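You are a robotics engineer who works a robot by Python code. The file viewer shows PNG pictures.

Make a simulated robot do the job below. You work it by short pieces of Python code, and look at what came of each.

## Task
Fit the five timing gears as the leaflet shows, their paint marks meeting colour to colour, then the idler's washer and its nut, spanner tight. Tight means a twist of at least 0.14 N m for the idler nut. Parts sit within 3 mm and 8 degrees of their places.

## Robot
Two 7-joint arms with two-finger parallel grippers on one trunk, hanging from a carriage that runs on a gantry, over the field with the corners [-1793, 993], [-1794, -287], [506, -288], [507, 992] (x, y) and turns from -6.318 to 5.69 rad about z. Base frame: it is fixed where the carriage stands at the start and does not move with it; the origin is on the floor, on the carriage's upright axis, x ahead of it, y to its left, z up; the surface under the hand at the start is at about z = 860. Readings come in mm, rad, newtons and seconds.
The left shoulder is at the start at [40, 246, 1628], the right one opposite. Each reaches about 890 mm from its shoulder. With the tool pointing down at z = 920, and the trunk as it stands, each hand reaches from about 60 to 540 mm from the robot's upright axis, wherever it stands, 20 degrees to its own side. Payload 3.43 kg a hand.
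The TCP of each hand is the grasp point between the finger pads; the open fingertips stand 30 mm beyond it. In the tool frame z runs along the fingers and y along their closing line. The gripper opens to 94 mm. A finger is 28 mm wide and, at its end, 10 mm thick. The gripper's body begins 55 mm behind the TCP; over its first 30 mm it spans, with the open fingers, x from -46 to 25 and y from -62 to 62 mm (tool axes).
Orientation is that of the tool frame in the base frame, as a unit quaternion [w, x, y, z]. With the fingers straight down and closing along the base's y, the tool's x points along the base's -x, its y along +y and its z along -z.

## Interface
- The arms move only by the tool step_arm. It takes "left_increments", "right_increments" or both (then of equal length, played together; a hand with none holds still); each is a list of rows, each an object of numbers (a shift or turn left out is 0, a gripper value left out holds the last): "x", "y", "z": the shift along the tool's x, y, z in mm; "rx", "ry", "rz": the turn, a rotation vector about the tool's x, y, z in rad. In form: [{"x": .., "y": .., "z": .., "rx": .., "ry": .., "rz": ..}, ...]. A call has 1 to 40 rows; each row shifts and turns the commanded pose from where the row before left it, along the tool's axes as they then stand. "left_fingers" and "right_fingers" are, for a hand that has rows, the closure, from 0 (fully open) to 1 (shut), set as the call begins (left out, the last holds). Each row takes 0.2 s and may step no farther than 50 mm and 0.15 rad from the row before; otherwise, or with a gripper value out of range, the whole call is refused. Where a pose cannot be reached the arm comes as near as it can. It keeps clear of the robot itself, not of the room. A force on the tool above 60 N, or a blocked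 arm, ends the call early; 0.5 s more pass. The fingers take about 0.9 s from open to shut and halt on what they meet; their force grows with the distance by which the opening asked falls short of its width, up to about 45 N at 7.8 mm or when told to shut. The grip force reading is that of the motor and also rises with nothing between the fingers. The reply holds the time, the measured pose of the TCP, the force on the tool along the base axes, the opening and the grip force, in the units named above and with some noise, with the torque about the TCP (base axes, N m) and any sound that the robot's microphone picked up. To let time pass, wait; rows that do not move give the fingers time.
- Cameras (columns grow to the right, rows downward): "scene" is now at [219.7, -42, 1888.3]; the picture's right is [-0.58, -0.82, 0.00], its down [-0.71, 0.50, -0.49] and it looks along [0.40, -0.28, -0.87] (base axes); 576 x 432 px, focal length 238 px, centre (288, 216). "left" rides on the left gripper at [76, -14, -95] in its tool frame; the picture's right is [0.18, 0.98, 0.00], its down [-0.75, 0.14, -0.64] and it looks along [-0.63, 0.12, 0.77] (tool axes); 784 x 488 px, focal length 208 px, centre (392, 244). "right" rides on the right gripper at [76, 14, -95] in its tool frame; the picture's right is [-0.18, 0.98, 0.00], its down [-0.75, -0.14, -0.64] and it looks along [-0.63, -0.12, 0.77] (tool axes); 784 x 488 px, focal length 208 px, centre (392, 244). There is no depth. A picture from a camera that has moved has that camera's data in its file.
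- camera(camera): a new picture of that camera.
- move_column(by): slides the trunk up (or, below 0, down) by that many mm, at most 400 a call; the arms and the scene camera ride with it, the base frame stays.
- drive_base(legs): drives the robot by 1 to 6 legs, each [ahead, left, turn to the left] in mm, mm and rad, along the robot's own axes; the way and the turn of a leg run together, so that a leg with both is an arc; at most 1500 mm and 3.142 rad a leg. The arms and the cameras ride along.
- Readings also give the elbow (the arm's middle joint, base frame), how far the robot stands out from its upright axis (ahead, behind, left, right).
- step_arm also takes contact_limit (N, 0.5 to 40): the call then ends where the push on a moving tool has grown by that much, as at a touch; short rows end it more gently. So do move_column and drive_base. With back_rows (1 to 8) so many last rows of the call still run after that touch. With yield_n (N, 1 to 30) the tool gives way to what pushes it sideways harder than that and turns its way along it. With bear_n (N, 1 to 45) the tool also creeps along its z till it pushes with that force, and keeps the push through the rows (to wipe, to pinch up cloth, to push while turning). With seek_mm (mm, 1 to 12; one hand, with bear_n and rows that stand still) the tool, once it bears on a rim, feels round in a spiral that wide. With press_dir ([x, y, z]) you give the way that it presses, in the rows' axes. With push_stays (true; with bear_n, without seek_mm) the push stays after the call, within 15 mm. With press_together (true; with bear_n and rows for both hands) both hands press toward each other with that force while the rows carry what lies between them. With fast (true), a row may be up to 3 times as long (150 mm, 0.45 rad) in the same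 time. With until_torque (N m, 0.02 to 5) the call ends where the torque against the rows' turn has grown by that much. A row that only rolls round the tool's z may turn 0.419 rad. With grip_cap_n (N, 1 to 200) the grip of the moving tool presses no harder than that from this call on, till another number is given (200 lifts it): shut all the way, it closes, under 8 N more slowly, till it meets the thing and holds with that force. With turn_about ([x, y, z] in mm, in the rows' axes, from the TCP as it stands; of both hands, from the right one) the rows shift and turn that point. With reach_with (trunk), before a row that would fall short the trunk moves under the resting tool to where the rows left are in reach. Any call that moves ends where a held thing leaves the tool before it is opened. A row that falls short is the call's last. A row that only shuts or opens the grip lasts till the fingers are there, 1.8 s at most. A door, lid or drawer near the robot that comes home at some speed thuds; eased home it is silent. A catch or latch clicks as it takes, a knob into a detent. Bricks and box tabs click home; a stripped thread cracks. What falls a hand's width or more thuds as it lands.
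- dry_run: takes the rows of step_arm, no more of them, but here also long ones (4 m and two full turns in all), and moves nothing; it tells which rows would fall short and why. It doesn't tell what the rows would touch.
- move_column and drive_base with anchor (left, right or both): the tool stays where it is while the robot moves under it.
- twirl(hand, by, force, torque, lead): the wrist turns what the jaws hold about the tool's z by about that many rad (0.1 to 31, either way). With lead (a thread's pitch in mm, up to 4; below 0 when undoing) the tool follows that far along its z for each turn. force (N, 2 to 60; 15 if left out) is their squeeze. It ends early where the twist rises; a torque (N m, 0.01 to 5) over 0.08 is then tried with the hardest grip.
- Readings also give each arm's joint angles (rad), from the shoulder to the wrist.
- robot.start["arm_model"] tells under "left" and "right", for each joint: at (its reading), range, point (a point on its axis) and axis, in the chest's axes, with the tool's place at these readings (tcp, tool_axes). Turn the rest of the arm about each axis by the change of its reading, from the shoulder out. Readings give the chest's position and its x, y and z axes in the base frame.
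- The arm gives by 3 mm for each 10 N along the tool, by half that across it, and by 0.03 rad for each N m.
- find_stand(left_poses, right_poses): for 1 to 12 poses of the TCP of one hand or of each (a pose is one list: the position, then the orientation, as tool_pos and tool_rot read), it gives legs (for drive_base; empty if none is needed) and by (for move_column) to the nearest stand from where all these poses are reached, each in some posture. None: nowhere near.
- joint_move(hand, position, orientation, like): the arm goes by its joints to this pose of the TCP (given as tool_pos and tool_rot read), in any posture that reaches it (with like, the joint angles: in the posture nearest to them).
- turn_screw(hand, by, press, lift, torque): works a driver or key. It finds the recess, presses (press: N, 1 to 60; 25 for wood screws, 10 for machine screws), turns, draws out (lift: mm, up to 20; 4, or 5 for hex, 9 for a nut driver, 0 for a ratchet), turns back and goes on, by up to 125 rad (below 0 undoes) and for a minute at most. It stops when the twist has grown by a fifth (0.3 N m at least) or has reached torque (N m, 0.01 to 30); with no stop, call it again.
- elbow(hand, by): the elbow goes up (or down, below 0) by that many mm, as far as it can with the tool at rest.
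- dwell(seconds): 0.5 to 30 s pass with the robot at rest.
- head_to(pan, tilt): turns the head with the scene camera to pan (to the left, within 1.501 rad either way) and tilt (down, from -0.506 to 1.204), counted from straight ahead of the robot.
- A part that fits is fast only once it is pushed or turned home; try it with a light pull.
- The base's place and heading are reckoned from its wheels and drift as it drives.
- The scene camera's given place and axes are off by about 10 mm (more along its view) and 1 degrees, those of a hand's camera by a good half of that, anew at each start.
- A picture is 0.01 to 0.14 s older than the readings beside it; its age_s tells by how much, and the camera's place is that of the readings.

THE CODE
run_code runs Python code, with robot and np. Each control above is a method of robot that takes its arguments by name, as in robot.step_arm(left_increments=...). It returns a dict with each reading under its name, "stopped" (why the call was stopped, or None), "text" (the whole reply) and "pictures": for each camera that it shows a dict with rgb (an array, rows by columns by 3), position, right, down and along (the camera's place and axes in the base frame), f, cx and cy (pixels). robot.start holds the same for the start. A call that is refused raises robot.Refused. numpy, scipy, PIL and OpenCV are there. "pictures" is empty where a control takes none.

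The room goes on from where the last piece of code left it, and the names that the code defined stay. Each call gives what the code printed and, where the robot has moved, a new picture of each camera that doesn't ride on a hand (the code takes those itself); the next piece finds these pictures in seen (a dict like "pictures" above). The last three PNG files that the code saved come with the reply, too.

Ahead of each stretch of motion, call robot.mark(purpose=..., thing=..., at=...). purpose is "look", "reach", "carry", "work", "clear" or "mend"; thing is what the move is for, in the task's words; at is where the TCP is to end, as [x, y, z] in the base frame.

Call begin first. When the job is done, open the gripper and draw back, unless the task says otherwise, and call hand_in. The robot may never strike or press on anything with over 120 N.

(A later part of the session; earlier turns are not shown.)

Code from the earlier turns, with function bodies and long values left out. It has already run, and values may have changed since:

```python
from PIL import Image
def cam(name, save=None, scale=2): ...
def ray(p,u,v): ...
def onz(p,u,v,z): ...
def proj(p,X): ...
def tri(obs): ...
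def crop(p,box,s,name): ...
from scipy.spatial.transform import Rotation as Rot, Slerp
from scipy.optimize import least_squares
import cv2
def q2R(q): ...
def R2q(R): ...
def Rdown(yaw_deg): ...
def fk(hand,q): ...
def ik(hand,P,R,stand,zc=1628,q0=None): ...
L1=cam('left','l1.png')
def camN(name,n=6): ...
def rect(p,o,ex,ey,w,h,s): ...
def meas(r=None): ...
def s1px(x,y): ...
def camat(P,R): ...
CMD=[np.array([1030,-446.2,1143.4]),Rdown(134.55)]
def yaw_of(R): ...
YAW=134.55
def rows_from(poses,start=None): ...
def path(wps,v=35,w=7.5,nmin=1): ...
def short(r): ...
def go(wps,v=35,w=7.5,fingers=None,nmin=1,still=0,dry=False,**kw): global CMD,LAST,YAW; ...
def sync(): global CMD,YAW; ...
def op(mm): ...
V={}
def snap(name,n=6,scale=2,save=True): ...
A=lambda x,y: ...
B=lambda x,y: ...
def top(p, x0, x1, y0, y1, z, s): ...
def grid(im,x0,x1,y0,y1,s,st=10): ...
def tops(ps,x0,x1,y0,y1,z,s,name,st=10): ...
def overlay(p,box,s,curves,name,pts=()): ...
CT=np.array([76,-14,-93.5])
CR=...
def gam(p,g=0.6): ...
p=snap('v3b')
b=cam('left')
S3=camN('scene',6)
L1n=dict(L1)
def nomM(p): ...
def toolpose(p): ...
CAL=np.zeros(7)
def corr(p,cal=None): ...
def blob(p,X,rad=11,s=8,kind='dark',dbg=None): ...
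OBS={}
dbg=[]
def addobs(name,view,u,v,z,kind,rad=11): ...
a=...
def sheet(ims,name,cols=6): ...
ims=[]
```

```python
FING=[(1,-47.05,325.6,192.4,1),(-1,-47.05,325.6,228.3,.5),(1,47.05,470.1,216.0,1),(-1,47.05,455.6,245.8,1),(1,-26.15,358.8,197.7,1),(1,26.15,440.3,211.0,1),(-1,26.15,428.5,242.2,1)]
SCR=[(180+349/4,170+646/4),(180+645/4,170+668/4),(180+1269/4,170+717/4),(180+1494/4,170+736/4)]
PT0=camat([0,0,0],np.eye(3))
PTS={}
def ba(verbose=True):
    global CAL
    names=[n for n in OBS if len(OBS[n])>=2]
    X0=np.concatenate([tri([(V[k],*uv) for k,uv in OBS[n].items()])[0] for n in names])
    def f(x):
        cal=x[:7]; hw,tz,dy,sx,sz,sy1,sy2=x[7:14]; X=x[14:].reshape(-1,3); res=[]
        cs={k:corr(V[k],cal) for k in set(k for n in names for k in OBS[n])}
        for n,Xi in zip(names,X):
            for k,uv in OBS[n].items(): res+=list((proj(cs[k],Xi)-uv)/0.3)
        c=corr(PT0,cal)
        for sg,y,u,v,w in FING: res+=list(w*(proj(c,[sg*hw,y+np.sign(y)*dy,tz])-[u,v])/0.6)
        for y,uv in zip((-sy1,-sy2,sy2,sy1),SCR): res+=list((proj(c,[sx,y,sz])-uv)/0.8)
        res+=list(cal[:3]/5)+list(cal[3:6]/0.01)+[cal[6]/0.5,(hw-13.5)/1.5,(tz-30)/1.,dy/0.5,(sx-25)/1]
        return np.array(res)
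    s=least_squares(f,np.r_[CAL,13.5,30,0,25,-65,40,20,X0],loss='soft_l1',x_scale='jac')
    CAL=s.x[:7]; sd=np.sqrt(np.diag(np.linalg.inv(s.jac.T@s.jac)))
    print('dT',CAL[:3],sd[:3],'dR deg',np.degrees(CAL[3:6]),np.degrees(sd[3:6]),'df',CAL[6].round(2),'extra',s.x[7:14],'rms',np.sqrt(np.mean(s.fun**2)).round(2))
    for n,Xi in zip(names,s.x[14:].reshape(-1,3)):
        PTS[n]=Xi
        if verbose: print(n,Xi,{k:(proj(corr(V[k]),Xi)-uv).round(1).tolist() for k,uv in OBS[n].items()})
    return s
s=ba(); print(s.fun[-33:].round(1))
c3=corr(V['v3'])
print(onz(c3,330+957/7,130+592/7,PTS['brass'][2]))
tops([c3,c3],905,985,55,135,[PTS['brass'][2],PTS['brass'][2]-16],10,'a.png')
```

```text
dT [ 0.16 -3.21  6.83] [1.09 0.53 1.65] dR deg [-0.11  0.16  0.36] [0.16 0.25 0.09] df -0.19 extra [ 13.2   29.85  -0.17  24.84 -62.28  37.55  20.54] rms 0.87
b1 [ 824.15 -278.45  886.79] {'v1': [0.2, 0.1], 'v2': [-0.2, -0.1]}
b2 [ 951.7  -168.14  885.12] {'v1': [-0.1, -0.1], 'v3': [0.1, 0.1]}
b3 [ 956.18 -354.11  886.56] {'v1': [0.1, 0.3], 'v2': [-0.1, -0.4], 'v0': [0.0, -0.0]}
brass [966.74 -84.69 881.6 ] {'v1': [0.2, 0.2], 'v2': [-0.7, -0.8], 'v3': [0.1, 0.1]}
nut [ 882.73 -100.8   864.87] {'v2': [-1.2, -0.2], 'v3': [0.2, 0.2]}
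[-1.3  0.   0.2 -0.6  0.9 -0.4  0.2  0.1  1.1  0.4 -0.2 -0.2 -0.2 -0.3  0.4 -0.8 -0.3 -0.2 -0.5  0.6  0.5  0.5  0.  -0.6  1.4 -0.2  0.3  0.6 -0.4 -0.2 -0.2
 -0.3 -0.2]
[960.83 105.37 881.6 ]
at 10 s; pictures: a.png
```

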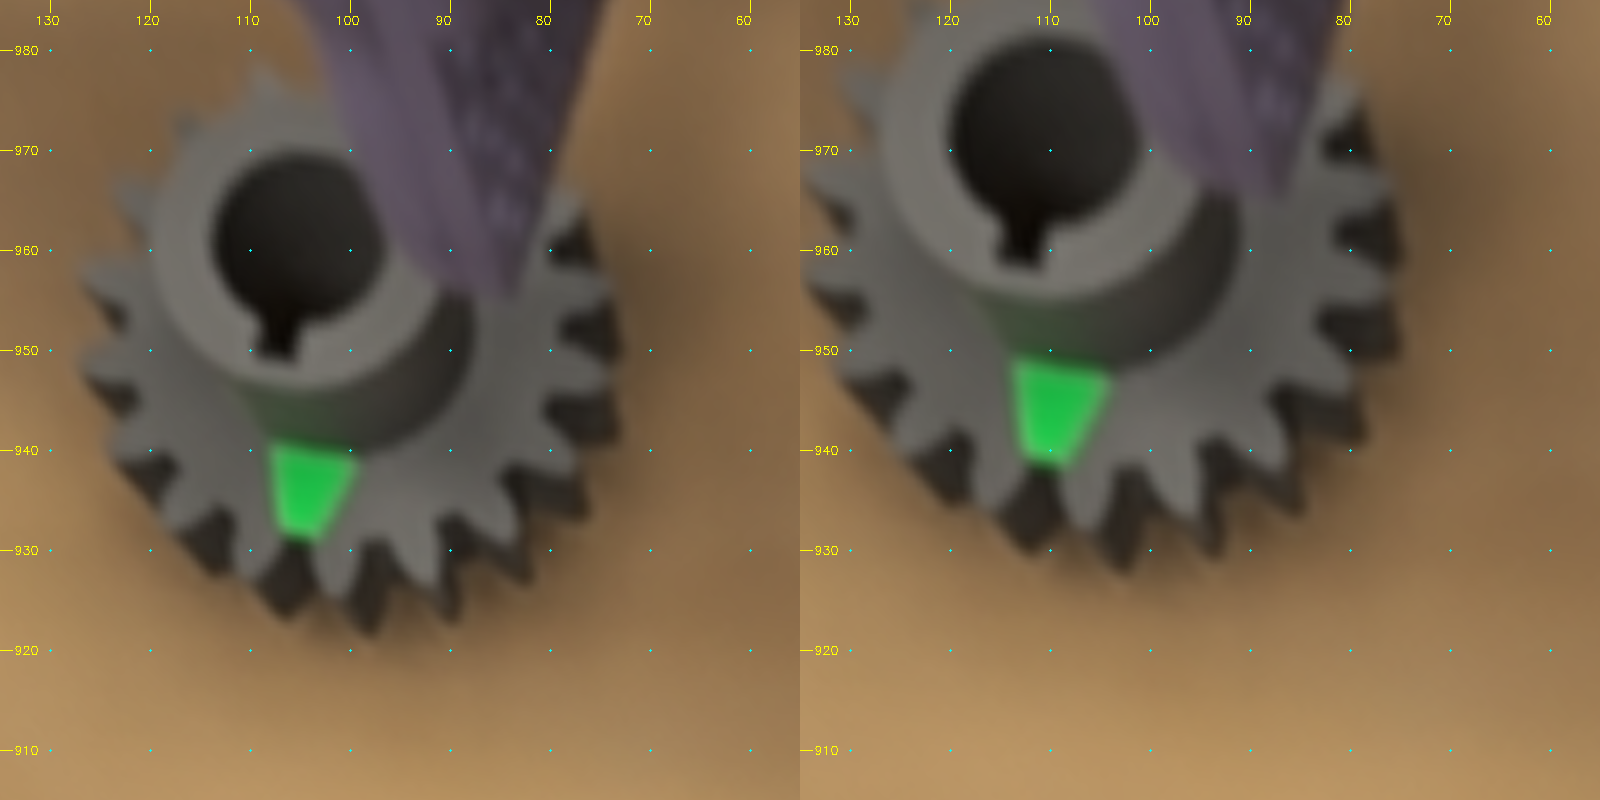

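```python
from scipy.ndimage import map_coordinates
def circ(c,r,a0=0,a1=360,n=60):
    a=np.radians(np.linspace(a0,a1,n)); return np.asarray(c,float)+np.stack([r*np.cos(a),r*np.sin(a),0*a],1)
def teeth(c,N,ph,back=0.5,m=3.,dr=0.):
    "tooth flanks; ph = direction (deg) of one tooth's middle"
    rp=m*N/2; rb=rp*np.cos(np.radians(20)); inv=lambda a:np.tan(a)-a
    rs=np.linspace(rp-2.5,rp+m-0.4,6)
    h=(np.pi*m/4-back)/rp+inv(np.radians(20))-inv(np.arccos(np.clip(rb/rs,0,1)))
    out=[]; rs=rs+dr
    for k in range(N):
        a=np.radians(ph)+2*np.pi*k/N
        for sg in (-1,1):
            out.append(np.asarray(c,float)+np.stack([rs*np.cos(a+sg*h),rs*np.sin(a+sg*h),0*rs],1))
    return out
def fmask(p):
    "True where the gripper hides the scene"
    im=cv2.GaussianBlur(p['rgb'],(0,0),1).astype(int)
    m=((im[...,2]-im[...,1]>3)&(im[...,0]-im[...,1]>2)&(im[...,0]<130)&(im[...,0]-im[...,2]<25)).astype(np.uint8)
    m[:185]=0; m[:,:225]=0; m[:,560:]=0
    m=cv2.morphologyEx(m,cv2.MORPH_OPEN,np.ones((3,3))); m=cv2.morphologyEx(m,cv2.MORPH_CLOSE,np.ones((7,7)))
    cv2.fillPoly(m,[np.array([[253,299],[558,327],[660,488],[150,488]])],1)
    return cv2.dilate(m,np.ones((5,5)))>0
def hidden(p,X,cyls):
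    h=np.zeros(len(X),bool); C=p['position']
    for (x,y,z0,z1,r) in cyls:
        for z in np.linspace(z0,z1,8):
            t=(z-X[:,2])/(C[2]-X[:,2]); Q=X+t[:,None]*(C-X)
            h|=(z>X[:,2]+2.5)&(np.hypot(Q[:,0]-x,Q[:,1]-y)<r)
    return h
def efit(ps,model,x0,prior=None,ranges=(2.5,2,1.5,1.2,1.),thr=3):
    "model(x,p)->(curves,occluding cylinders)"
    x=np.array(x0,float); ms=[fmask(p) for p in ps]; ims=[p['rgb'].astype(np.float32) for p in ps]
    ims=[255*(im/255)**0.7 for im in ims]
    from scipy.ndimage import spline_filter
    ims=[[spline_filter(im[...,c],3) for c in range(3)] for im in ims]
    for rg in ranges:
        data=[]
        for p,mk,im in zip(ps,ms,ims):
            cs,cy=model(x,p); uv=[proj(p,c) for c in cs]
            T=np.vstack([np.gradient(u,axis=0) for u in uv]); uv=np.vstack(uv); X=np.vstack(cs)
            Nn=np.stack([-T[:,1],T[:,0]],1); Nn/=np.linalg.norm(Nn,axis=1)[:,None]+1e-9
            ok=(uv[:,0]>4)&(uv[:,0]<780)&(uv[:,1]>4)&(uv[:,1]<484)&~hidden(p,X,cy)
            ok&=~mk[uv[:,1].clip(0,487).astype(int),uv[:,0].clip(0,783).astype(int)]
            ts=np.arange(-rg-.1,rg+.11,0.1); S=uv[:,None]+ts[None,:,None]*Nn[:,None]-0.5
            I=np.stack([map_coordinates(im[c],[S[...,1],S[...,0]],order=3,mode='nearest',prefilter=False) for c in range(3)],-1)
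            G=np.linalg.norm(np.gradient(I,0.1,axis=1),axis=2); j=G.argmax(1); g=G.max(1)
            ok&=(j>0)&(j<len(ts)-1)&(g>thr)
            data.append((ok,uv+ts[j][:,None]*Nn,Nn,np.clip(g/20,0.2,1)))
        def f(x):
            res=[]
            for p,(ok,E,Nn,w) in zip(ps,data):
                uv=proj(p,np.vstack(model(x,p)[0])); res.append((w*((uv-E)*Nn).sum(1))[ok]/0.3)
            if prior is not None: res.append((x-np.array(x0))/np.array(prior))
            return np.concatenate(res)
        npri=0 if prior is None else len(x)
        for it in range(3):
            r0=f(x); ww=1/np.sqrt(1+(r0/(1.5*rg))**2)
            if npri: ww[-npri:]=1
            s=least_squares(lambda x:f(x)*ww,x); x=s.x
    sd=np.sqrt(np.diag(np.linalg.pinv(s.jac.T@s.jac)))
    return x,sd,(int(sum(d[0].sum() for d in data)),float(np.sqrt(np.mean(s.fun**2))*0.3))
def gearmodel(N,gap=True):
    def mod(x,p):
        X,Y,Z,ph,hh,rh,rb,back=x
        cs=teeth([X,Y,Z],N,ph+(180/N if gap else 0),back)+[circ([X,Y,Z+hh],rh),circ([X,Y,Z+hh],rb,ph+22,ph+338)]
        return cs,[(X,Y,Z,Z+hh,rh+1)]
    return mod
def show(p,model,x,name,s=8,pad=8,g=0.7):
    cs,cy=model(x,p); uv=proj(p,np.vstack(cs)); box=tuple(int(v) for v in np.r_[uv.min(0)-pad,uv.max(0)+pad])
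    s=max(2,min(s,1300//max(box[2]-box[0],box[3]-box[1])))
    return overlay(gam(p,g),box,s,[(c,(255,0,0)) for c in cs],name)
gm=gearmodel(18)
x,sd,q=efit([c3],gm,[960.8,105.2,868,168,13.6,15,8.7,0.4],[3,3,3,5,3,1,1,.5]); print(x,sd,q)
show(c3,gm,x,'a.png',12); Gs=x
c2=corr(V['v2'])
X=onz(c2,1062/2,92/2,881.6)
x,sd,q=efit([c2],gm,[X[0],X[1],868,163,13.6,15,8.7,0.4],[3,3,3,5,3,1,1,.5]); print(x,sd,q)
show(c2,gm,x,'b.png',8)
```

```text
[963.7  106.28 863.25 168.23  14.51  15.38   8.8   -0.29] [0.48 0.25 0.8  0.07 0.12 0.09 0.06 0.05] (235, 0.13859928114655296)
[944.16  47.97 863.31 162.86  14.62  15.18   8.95  -0.15] [0.11 0.3  0.7  0.04 0.1  0.06 0.04 0.03] (292, 0.187599617009126)
at 10 s; pictures: a.png, b.png
```

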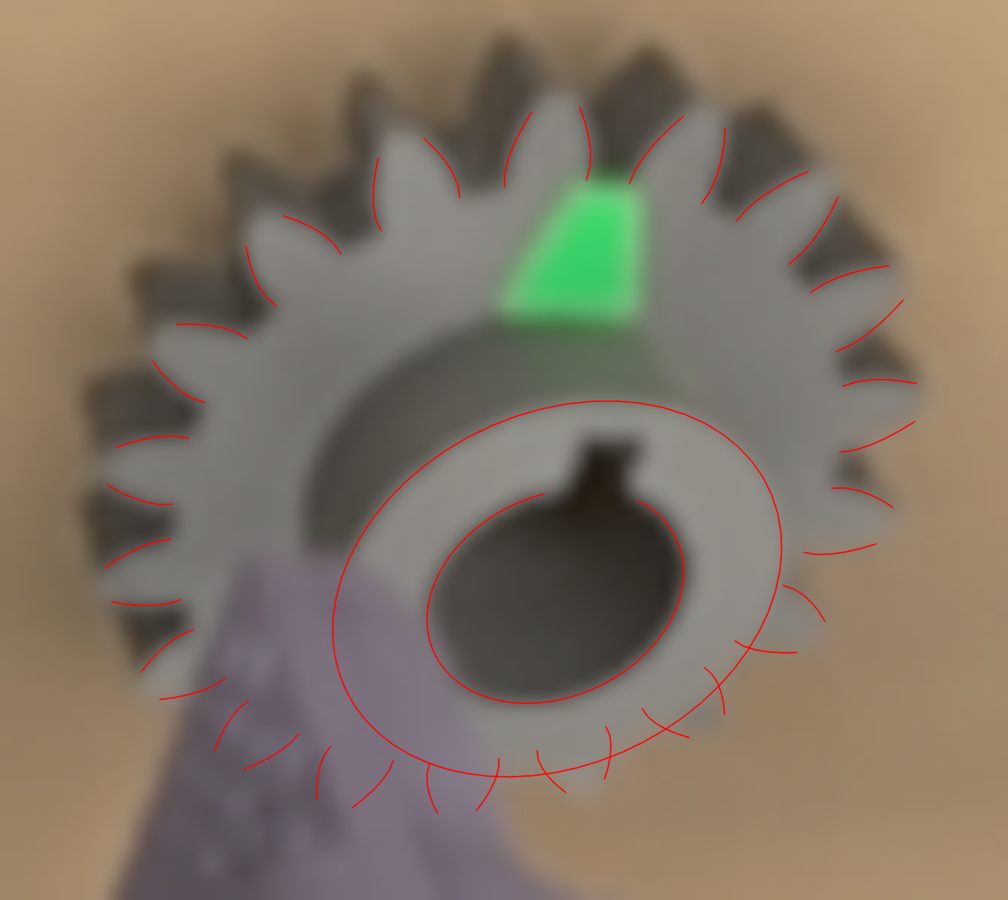

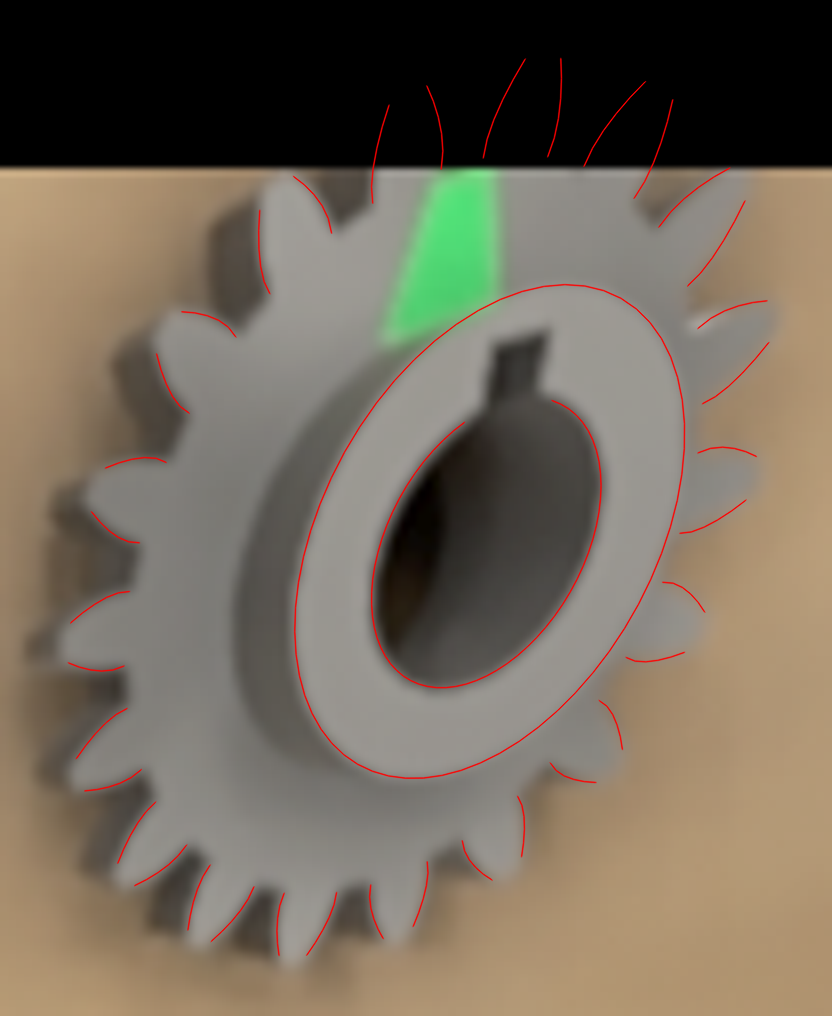

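```python
x,sd,q=efit([c3],gm,[960.8,105.2,867.6,168,14,15,8.7,0.],[3,3,.01,5,3,1,1,.5]); print(x,q)
CMD=[CMD[0]+[0.6,0.8,-0.6],Rot.from_rotvec(np.radians([-0.1,0.17,-0.18])).as_matrix()@CMD[1]]; YAW-=0.18
def look(name,n=6,save=True):
    p=snap(name,n,save=save); c=corr(p)
    print(name,'tool',c['TP'],'yaw %.2f'%yaw_of(c['TR']),'tilt',np.degrees(c['TR'][:2,2]),'minus cmd',c['TP']-CMD[0],'sd',p['sd'])
    return c
robot.mark(purpose='reach',thing='small dark timing gear (green mark)',at=[961,105,902])
go([(959.5,101,928,168),(x[0],x[1],901.5,x[3])],v=25)
c4=look('v4')
x4,sd,q=efit([c4],gm,x,[3,3,.01,5,3,1,1,.5]); print(x4,q)
show(c4,gm,x4,'a.png',8)
```

```text
[961.09 104.98 867.6  168.3   14.07  14.97   8.56  -0.03] (240, 0.15937516557511663)
t 11.7 P [968.1 109.  914.6] yaw 168.6 tilt [0.74 1.65] F [-0.4, -1.2, 33.4] T [0.91, 0.07, 0.02] open 51.8 grip 0.0 q [-0.188, -0.038, 1.105, 1.23, -0.271, -1.077, -0.264] elb [672.2, 5.5, 1293.1] stopped: None
   > left joints allow a turn about the tool's z of: [5.061, -5.585]
v4 tool [967.59 108.85 914.89] yaw 168.57 tilt [0.51 1.72] minus cmd [ 6.51  3.88 13.39] sd [0. 0. 0.]
[960.08 103.24 867.6  164.57  17.18  16.7    7.93  -1.05] (73, 0.23562478511915944)
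at 12 s; pictures: scene, v4.png, a.png
```

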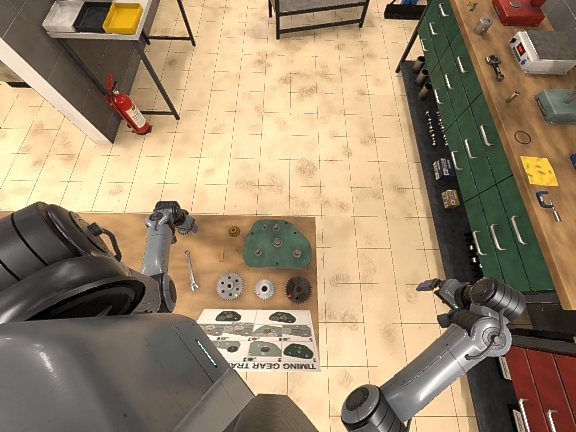

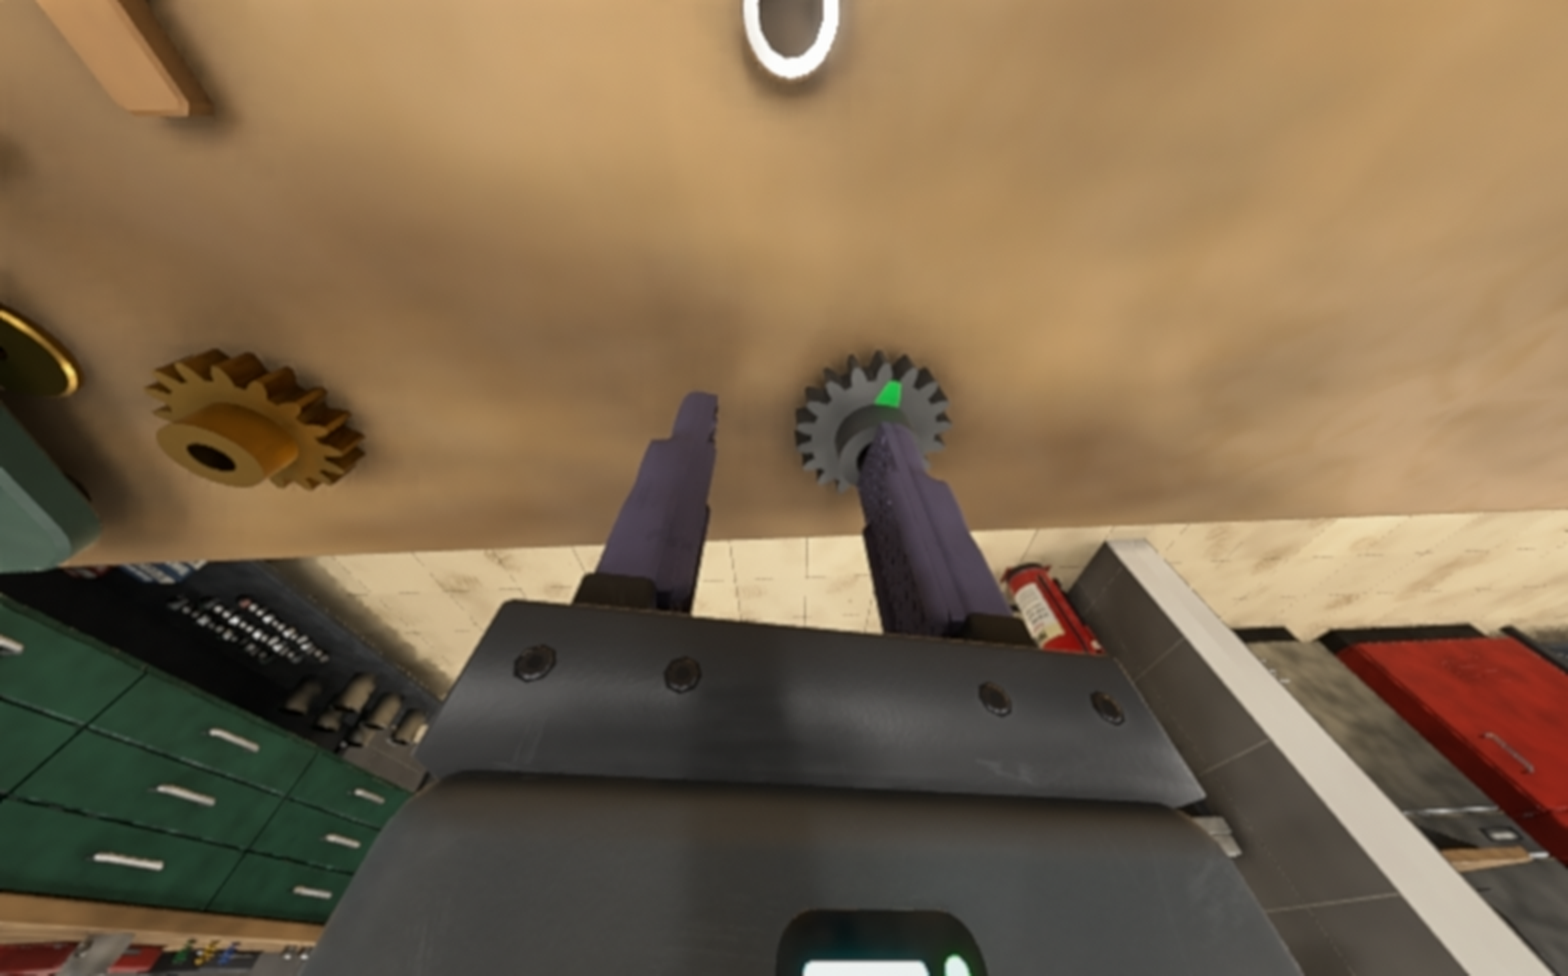

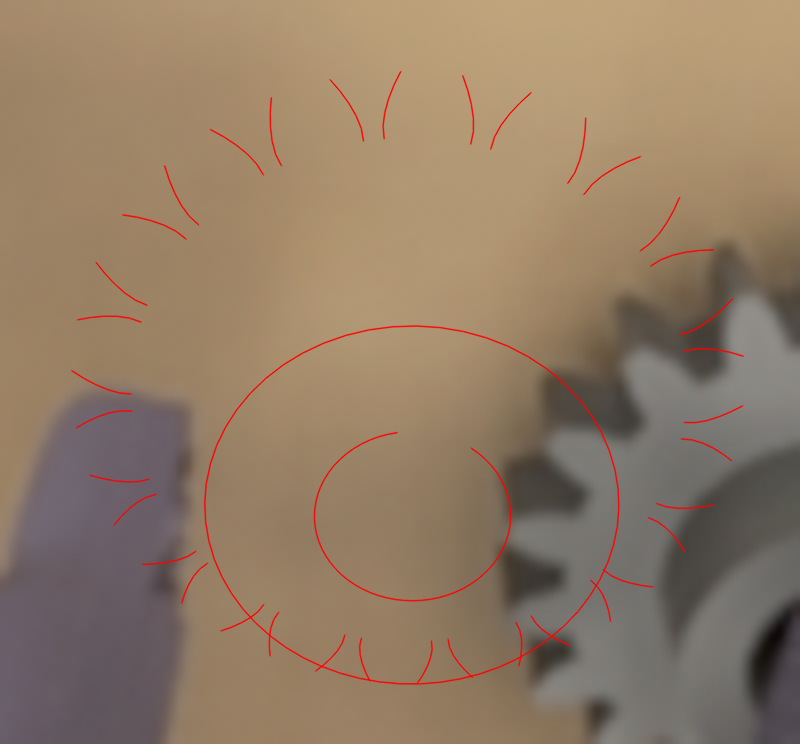

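```python
X=onz(c4,873/2,428/2,867.6); print(X)
best=None
for dx in (-3,0,3):
  for ph in (168,172,176):
    x4,sd,q=efit([c4],gm,[X[0]+dx,X[1],867.6,ph,14.07,14.97,8.56,0],[3,3,3,5,.1,.1,.1,.1]); print(x4,sd[:4],q)
    if best is None or q[0]/q[1]>best[0]: best=(q[0]/q[1],x4)
x4=best[1]
show(c4,gm,x4,'a.png',12)
print('fingertip',c4['TP']+c4['TR']@[13,26,30],c4['TP']+c4['TR']@[-13,26,30])
```

```text
[973.99 140.66 867.6 ]
[977.23 141.3  858.05 168.77  13.99  15.17   8.42   0.26] [0.46 0.18 0.73 0.13] (120, 0.28055217187218184)
[971.38 140.85 867.54 172.21  14.06  15.01   8.64   0.11] [0.48 0.21 0.77 0.11] (124, 0.24721083958444123)
[970.18 139.07 869.27 172.83  14.03  15.01   8.45   0.04] [0.5  0.2  0.81 0.1 ] (125, 0.2618022762724123)
[973.7  140.06 867.79 167.74  14.07  14.97   8.56   0.4 ] [0.49 0.19 0.77 0.09] (121, 0.25906206003653176)
[972.94 139.67 870.98 172.56  14.05  14.96   8.49  -0.07] [0.5  0.2  0.78 0.11] (95, 0.23088998251618412)
[974.29 141.73 867.05 178.08  14.06  15.01   8.54  -0.11] [0.44 0.19 0.67 0.08] (127, 0.21951827158511403)
[979.57 141.68 865.99 167.98  14.11  15.     8.47  -0.18] [0.32 0.13 0.47 0.06] (203, 0.15653385921790194)
[979.03 141.72 865.17 170.18  14.22  14.79   8.5   -0.25] [0.47 0.19 0.71 0.11] (125, 0.2525205227643574)
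[976.64 140.8  870.07 177.74  14.07  14.88   8.53   0.33] [0.5  0.2  0.75 0.11] (122, 0.25305989478782615)
fingertip [960.26 137.8  885.68] [985.75 132.65 885.75]
at 12 s; pictures: a.png
```

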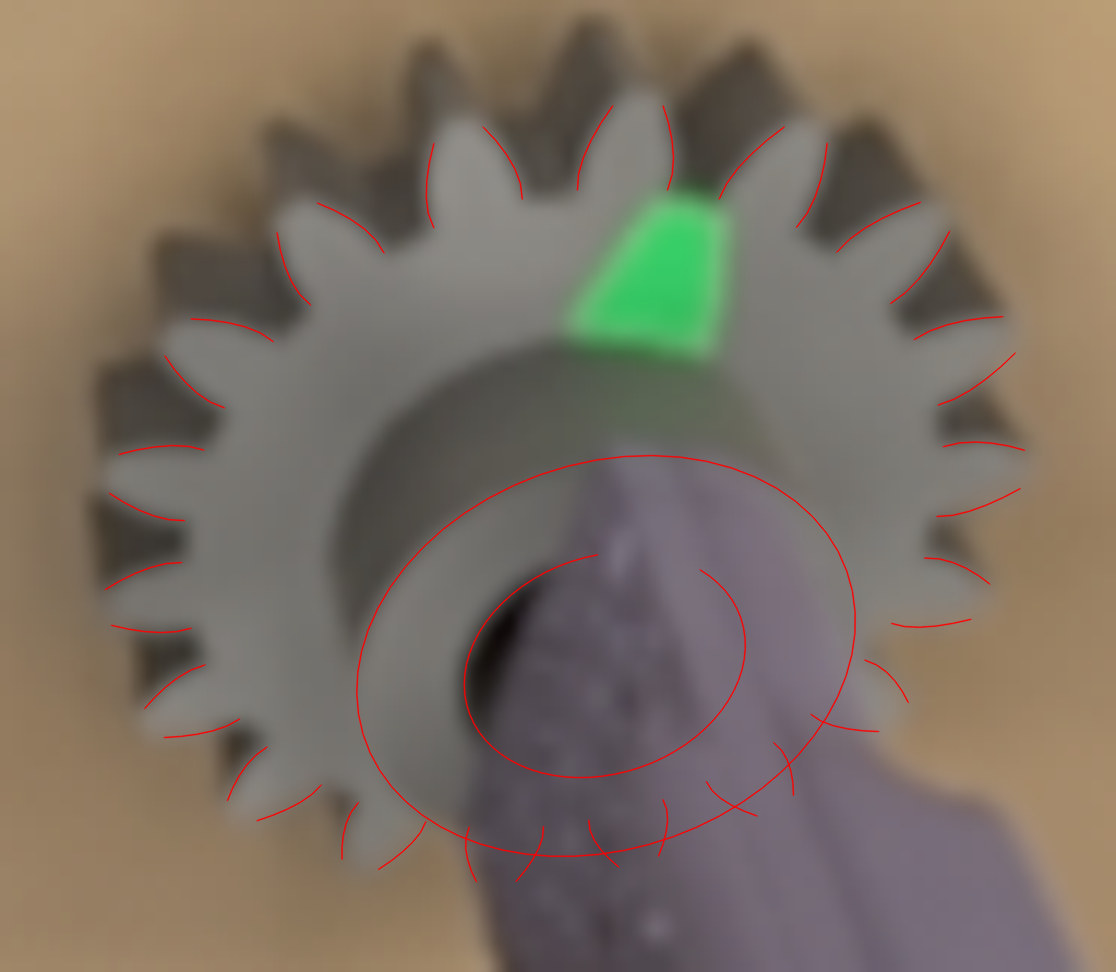

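```python
robot.mark(purpose='mend',thing='small dark timing gear (green mark)',at=[978,141,925])
go([(963,107,922,168.2),(978.3,141,925,168)],v=20,fingers=op(62))
a=cam('left')
c5=look('v5')
print('moving?',np.abs(cv2.GaussianBlur(a['rgb'],(0,0),2).astype(int)-cv2.GaussianBlur(c5['rgb'],(0,0),2))[120:260,300:520].max())
x5,sd,q=efit([c5],gm,[978.5,141.2,867.6,168,14.07,14.97,8.56,0],[3,3,.01,5,1,1,1,.5]); print(x5,q)
show(c5,gm,x5,'a.png',10)
```

```text
t 12.8 P [977.8 140.9 925.7] yaw 168.1 tilt [-0.01 -0.11] F [-0.5, 0.2, 0.6] T [-0.01, 0.0, 0.01] open 62.1 grip 0.0 q [-0.162, 0.024, 1.22, 1.183, -0.38, -1.121, -0.284] elb [690.9, 14.6, 1293.6] stopped: None
   > left joints allow a turn about the tool's z of: [4.887, -5.585]
v5 tool [976.78 139.25 926.96] yaw 168.03 tilt [-0.1  -0.05] minus cmd [-1.52 -1.75  1.96] sd [0. 0. 0.]
moving? 2
[978.98 141.4  867.6  168.4   13.03  14.85   7.64   0.57] (153, 0.21495377595426554)
at 13 s; pictures: scene, v5.png, a.png
```

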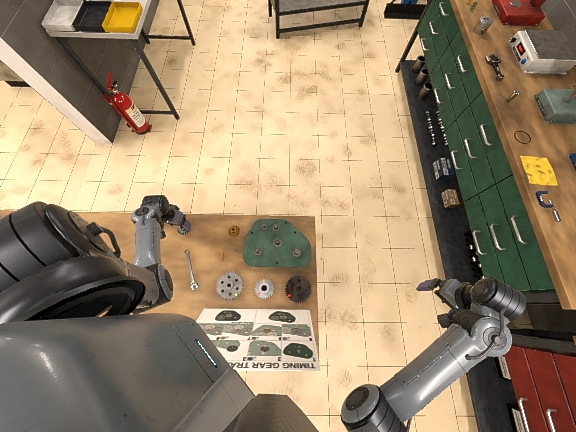

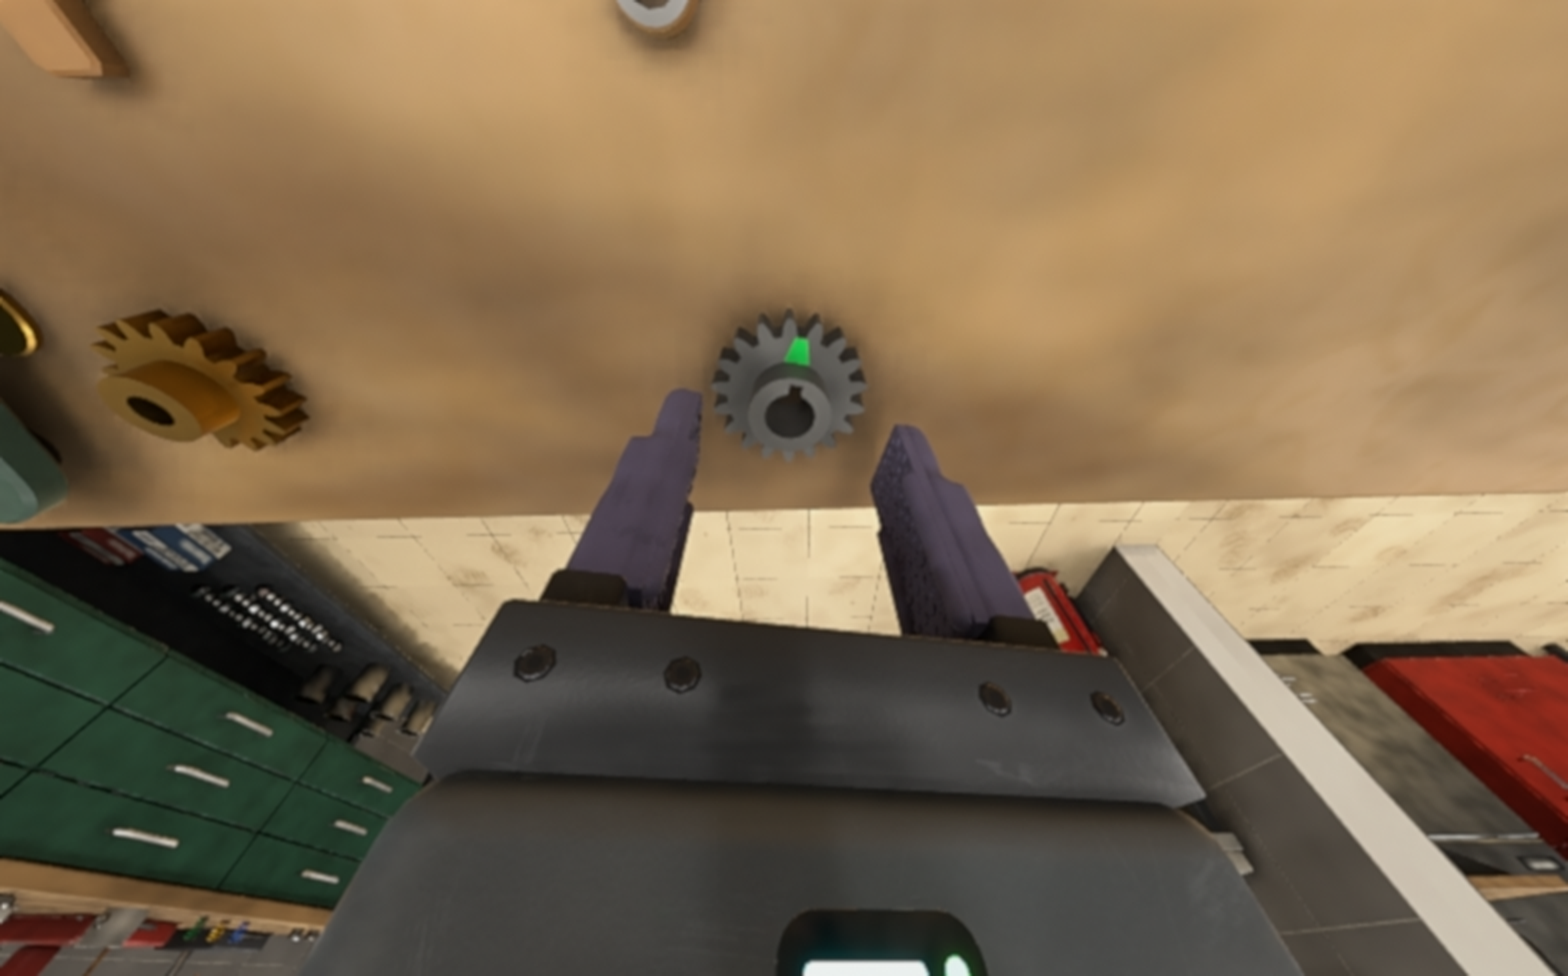

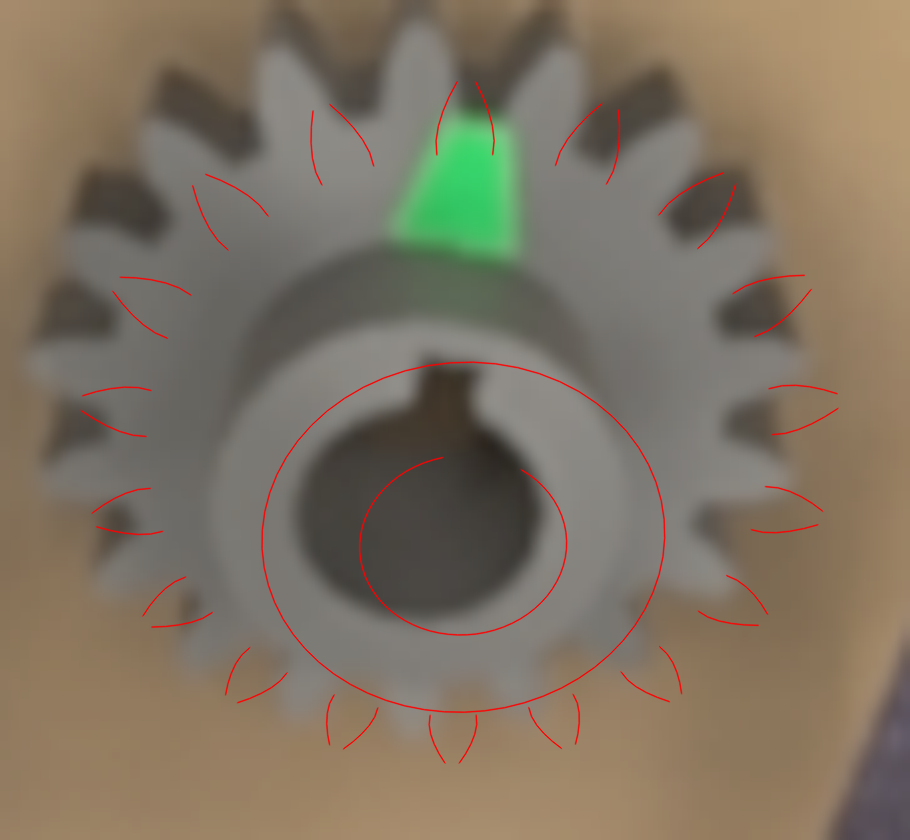

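```python
def fitgear(c,model,uv_bore,z,ph,shape,prior=(3,3,.01,5,.5,.5,.5,.3),dph=(0,)):
    X=onz(c,*blob(c,onz(c,*uv_bore,z+shape[0]),shape[1]*0.97),z+shape[0])
    best=None
    for d in dph:
        x,sd,q=efit([c],model,[X[0],X[1],z,ph+d,*shape],prior)
        if best is None or q[0]/q[1]>best[2][0]/best[2][1]: best=(x,sd,q)
    print(best[0],best[2]); return best[0]
SH_S=[14.07,14.97,8.56,0]
x5=fitgear(c5,gm,(790/2,414/2),867.6,168,SH_S)
x5f=fitgear(c5,gm,(790/2,414/2),867.6,168,SH_S,prior=(3,3,10,5,.01,.01,.01,.01))
show(c5,gm,x5,'a.png',8)
dbg=[]
addobs('brass','v4',211/2,458/2,888,'dark'); addobs('brass','v5',149/2,410/2,888,'dark')
sheet(dbg,'b.png',2)
for k in ('v4','v5'): print(k,proj(corr(V[k]),PTS['brass'])-OBS['brass'][k],onz(corr(V[k]),*OBS['brass'][k],881.6))
```

```text
[975.57 138.19 867.6  168.27  14.25  15.08   8.8   -0.06] (322, 0.14191218220955493)
[974.98 138.19 868.76 168.27  14.07  14.97   8.57   0.  ] (323, 0.1685939836280467)
v4 [ 0.52 -1.2 ] [967.68 -85.88 881.6 ]
v5 [8.5  0.41] [966.22 -90.44 881.6 ]
at 13 s; pictures: a.png, b.png
```

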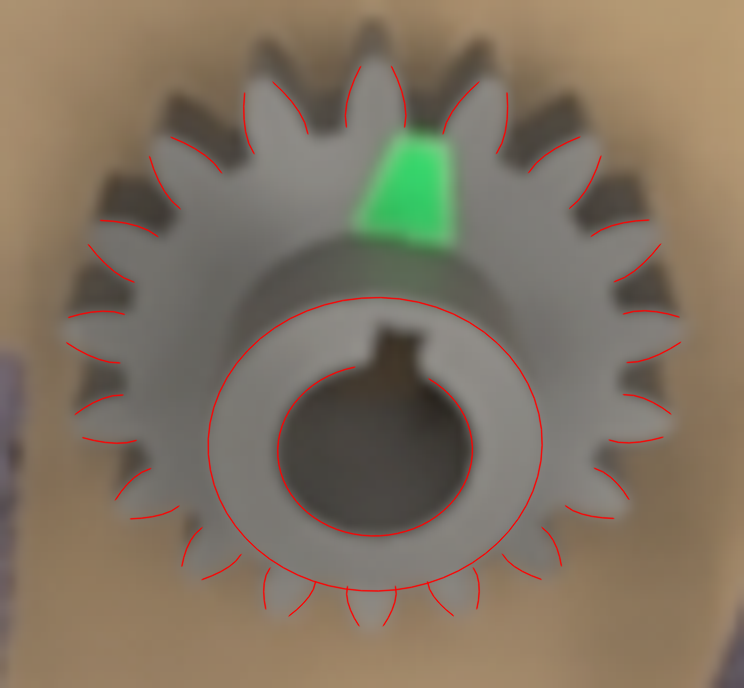

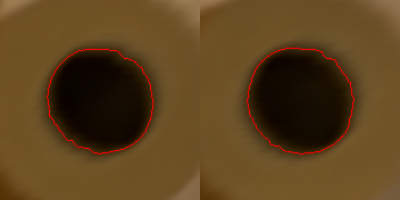

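```python
dRfix=Rot.from_rotvec(np.radians([-0.1,0.17,-0.18])).as_matrix()
V['v0']['cmd']=(np.array([1030,-446.2,1143.4]),Rdown(134.55))
P3=V['v3']['cmd'][0].copy()
for k in ('v0','v1','v2','v3'):
    P,R=V[k]['cmd']; V[k]['cmd']=(P3+[0.6,0.8,-0.6]+dRfix@(P-P3),dRfix@R)
def campose(p):
    R=nomM(p)@CR.T; return p['position']-R@CT,R
for k in V:
    p=V[k]; P,R=campose(p); Pc,Rc=p['cmd']
    print(k,'cam-cmd',P-Pc,np.degrees(Rot.from_matrix(R@Rc.T).as_rotvec()), 'read-cmd',(p['P']-Pc,np.degrees(Rot.from_matrix(p['R']@Rc.T).as_rotvec())) if 'P' in p else '')
del OBS['brass']['v4']
MODE='cam'
def toolpose(p):
    if 'pose' in p: return p['pose']
    if MODE=='cmd' and 'cmd' in p: return p['cmd']
    return campose(p)
s=ba()
MODE='cmd'
s=ba()
```

```text
v1 cam-cmd [ 0.34 -0.17 -0.57] [ 0.   -0.04 -0.08] read-cmd (array([-0.01,  0.24, -0.39]), array([ 0.1 , -0.17, -0.13]))
v2 cam-cmd [ 1.05 -0.28  0.02] [0.14 0.05 0.07] read-cmd (array([ 1.46, -0.65,  1.3 ]), array([0.1 , 0.19, 0.11]))
v3 cam-cmd [-0.6   0.45  0.23] [-0.08 -0.02  0.02] read-cmd (array([0.6, 0.7, 1. ]), array([-0.24, -0.12,  0.16]))
v0 cam-cmd [-0.11 -0.03 -0.43] [ 0.22 -0.13  0.18] read-cmd 
v4 cam-cmd [ 6.51  3.88 13.39] [ 1.71 -0.51  0.27] read-cmd (array([ 7.01,  4.02, 13.1 ]), array([ 1.65, -0.75,  0.33]))
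v5 cam-cmd [-1.52 -1.75  1.96] [-0.05  0.1   0.03] read-cmd (array([-0.5, -0.1,  0.7]), array([-0.11,  0.01,  0.07]))
dT [ 0.96 -4.08  7.33] [1.3  0.54 1.77] dR deg [-0.33 -0.27  0.1 ] [0.15 0.28 0.09] df -1.11 extra [ 13.29  29.87   0.01  24.36 -61.78  38.59  21.14] rms 1.92
b1 [ 825.12 -278.81  886.78] {'v1': [0.4, 0.2], 'v2': [-0.4, -0.2]}
b2 [ 952.05 -168.15  885.48] {'v1': [0.2, 0.1], 'v3': [-0.1, -0.2]}
b3 [ 956.99 -354.69  887.04] {'v1': [0.1, 0.3], 'v2': [-0.2, -0.8], 'v0': [0.1, 0.0]}
brass [965.68 -85.78 884.32] {'v1': [0.0, -0.2], 'v2': [-2.5, -0.5], 'v3': [-3.1, 0.5], 'v5': [0.4, 0.2]}
nut [ 883.27 -100.89  864.95] {'v2': [-0.8, -0.1], 'v3': [0.2, 0.2]}
dT [ 1.25 -3.71  3.67] [1.03 0.47 1.6 ] dR deg [-0.19  0.53  0.34] [0.12 0.22 0.08] df 0.21 extra [ 13.48  29.87   0.58  24.78 -64.44  38.48  21.06] rms 0.47
b1 [ 820.9  -278.45  888.13] {'v1': [-0.2, -0.1], 'v2': [0.2, 0.1]}
b2 [ 949.75 -166.64  887.19] {'v1': [0.0, 0.0], 'v3': [-0.0, -0.0]}
b3 [ 953.8  -352.46  888.79] {'v1': [-0.1, -0.1], 'v2': [0.1, 0.1], 'v0': [0.0, -0.0]}
brass [964.34 -83.   884.62] {'v1': [-0.0, 0.2], 'v2': [-0.1, -0.4], 'v3': [0.3, 0.0], 'v5': [-0.1, 0.0]}
nut [880.77 -98.   869.71] {'v2': [0.2, 0.1], 'v3': [-0.1, -0.1]}
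at 13 s; pictures: none, as the robot has not moved
```

```python
c5=corr(V['v5'])
x5=fitgear(c5,gm,(790/2,414/2),870.4,168,SH_S)
robot.mark(purpose='reach',thing='small dark timing gear (green mark)',at=[float(x5[0]),float(x5[1]),903])
r=go([(x5[0],x5[1],903,x5[3])],v=10,contact_limit=8,fingers=op(46))
c6=look('v6',save=False)
x6,sd,q=efit([c6],gm,x5,[3,3,.01,5,1,1,1,.5]); print(x6,q)
if not r['stopped'] and q[0]>150 and q[1]<0.19 and np.hypot(*(x6[:2]-x5[:2]))<1.5:
    LAST=robot.step_arm(left_increments=[dict(x=0.)],left_fingers=1.0); short(LAST)
    c7=look('v7')
    x7,sd,q=efit([c7],gm,x6,[3,3,.01,5,1,1,1,.5]); print(x7,q)
    show(c7,gm,x7,'a.png',8)
else: show(c6,gm,x6,'a.png',8)
```

```text
[974.13 140.1  870.4  168.2   14.11  14.82   8.65   0.12] (324, 0.1588373795759558)
t 14.2 P [974.  139.8 904.6] yaw 168.1 tilt [-0.01 -0.11] F [0.3, 0.1, -0.1] T [0.0, -0.06, -0.01] open 45.9 grip 0.0 q [-0.161, 0.054, 1.19, 1.084, -0.346, -1.045, -0.297] elb [700.8, 19.9, 1292.2] stopped: None
   > left joints allow a turn about the tool's z of: [5.585, -5.585]
v6 tool [974.13 140.1  903.  ] yaw 168.20 tilt [0. 0.] minus cmd [0. 0. 0.] sd [0. 0. 0.]
[974.5  140.62 870.4  168.36  13.92  14.84   8.68   0.07] (236, 0.14588080593770275)
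t 15.2 P [974.3 139.7 904.8] yaw 168.4 tilt [ 0.1  -0.13] F [-0.3, 0.3, -0.3] T [0.05, 0.06, 0.03] open 28.2 grip 44.9 q [-0.161, 0.052, 1.19, 1.086, -0.344, -1.047, -0.293] elb [702.2, 18.3, 1294.4] stopped: None
   > left joints allow a turn about the tool's z of: [5.585, -5.585]
v7 tool [974.13 140.1  903.  ] yaw 168.20 tilt [0. 0.] minus cmd [0. 0. 0.] sd [0. 0. 0.]
[974.01 140.04 870.4  167.98  13.85  14.83   8.68   0.07] (189, 0.14133991167321586)
at 15 s; pictures: scene, v7.png, a.png
```

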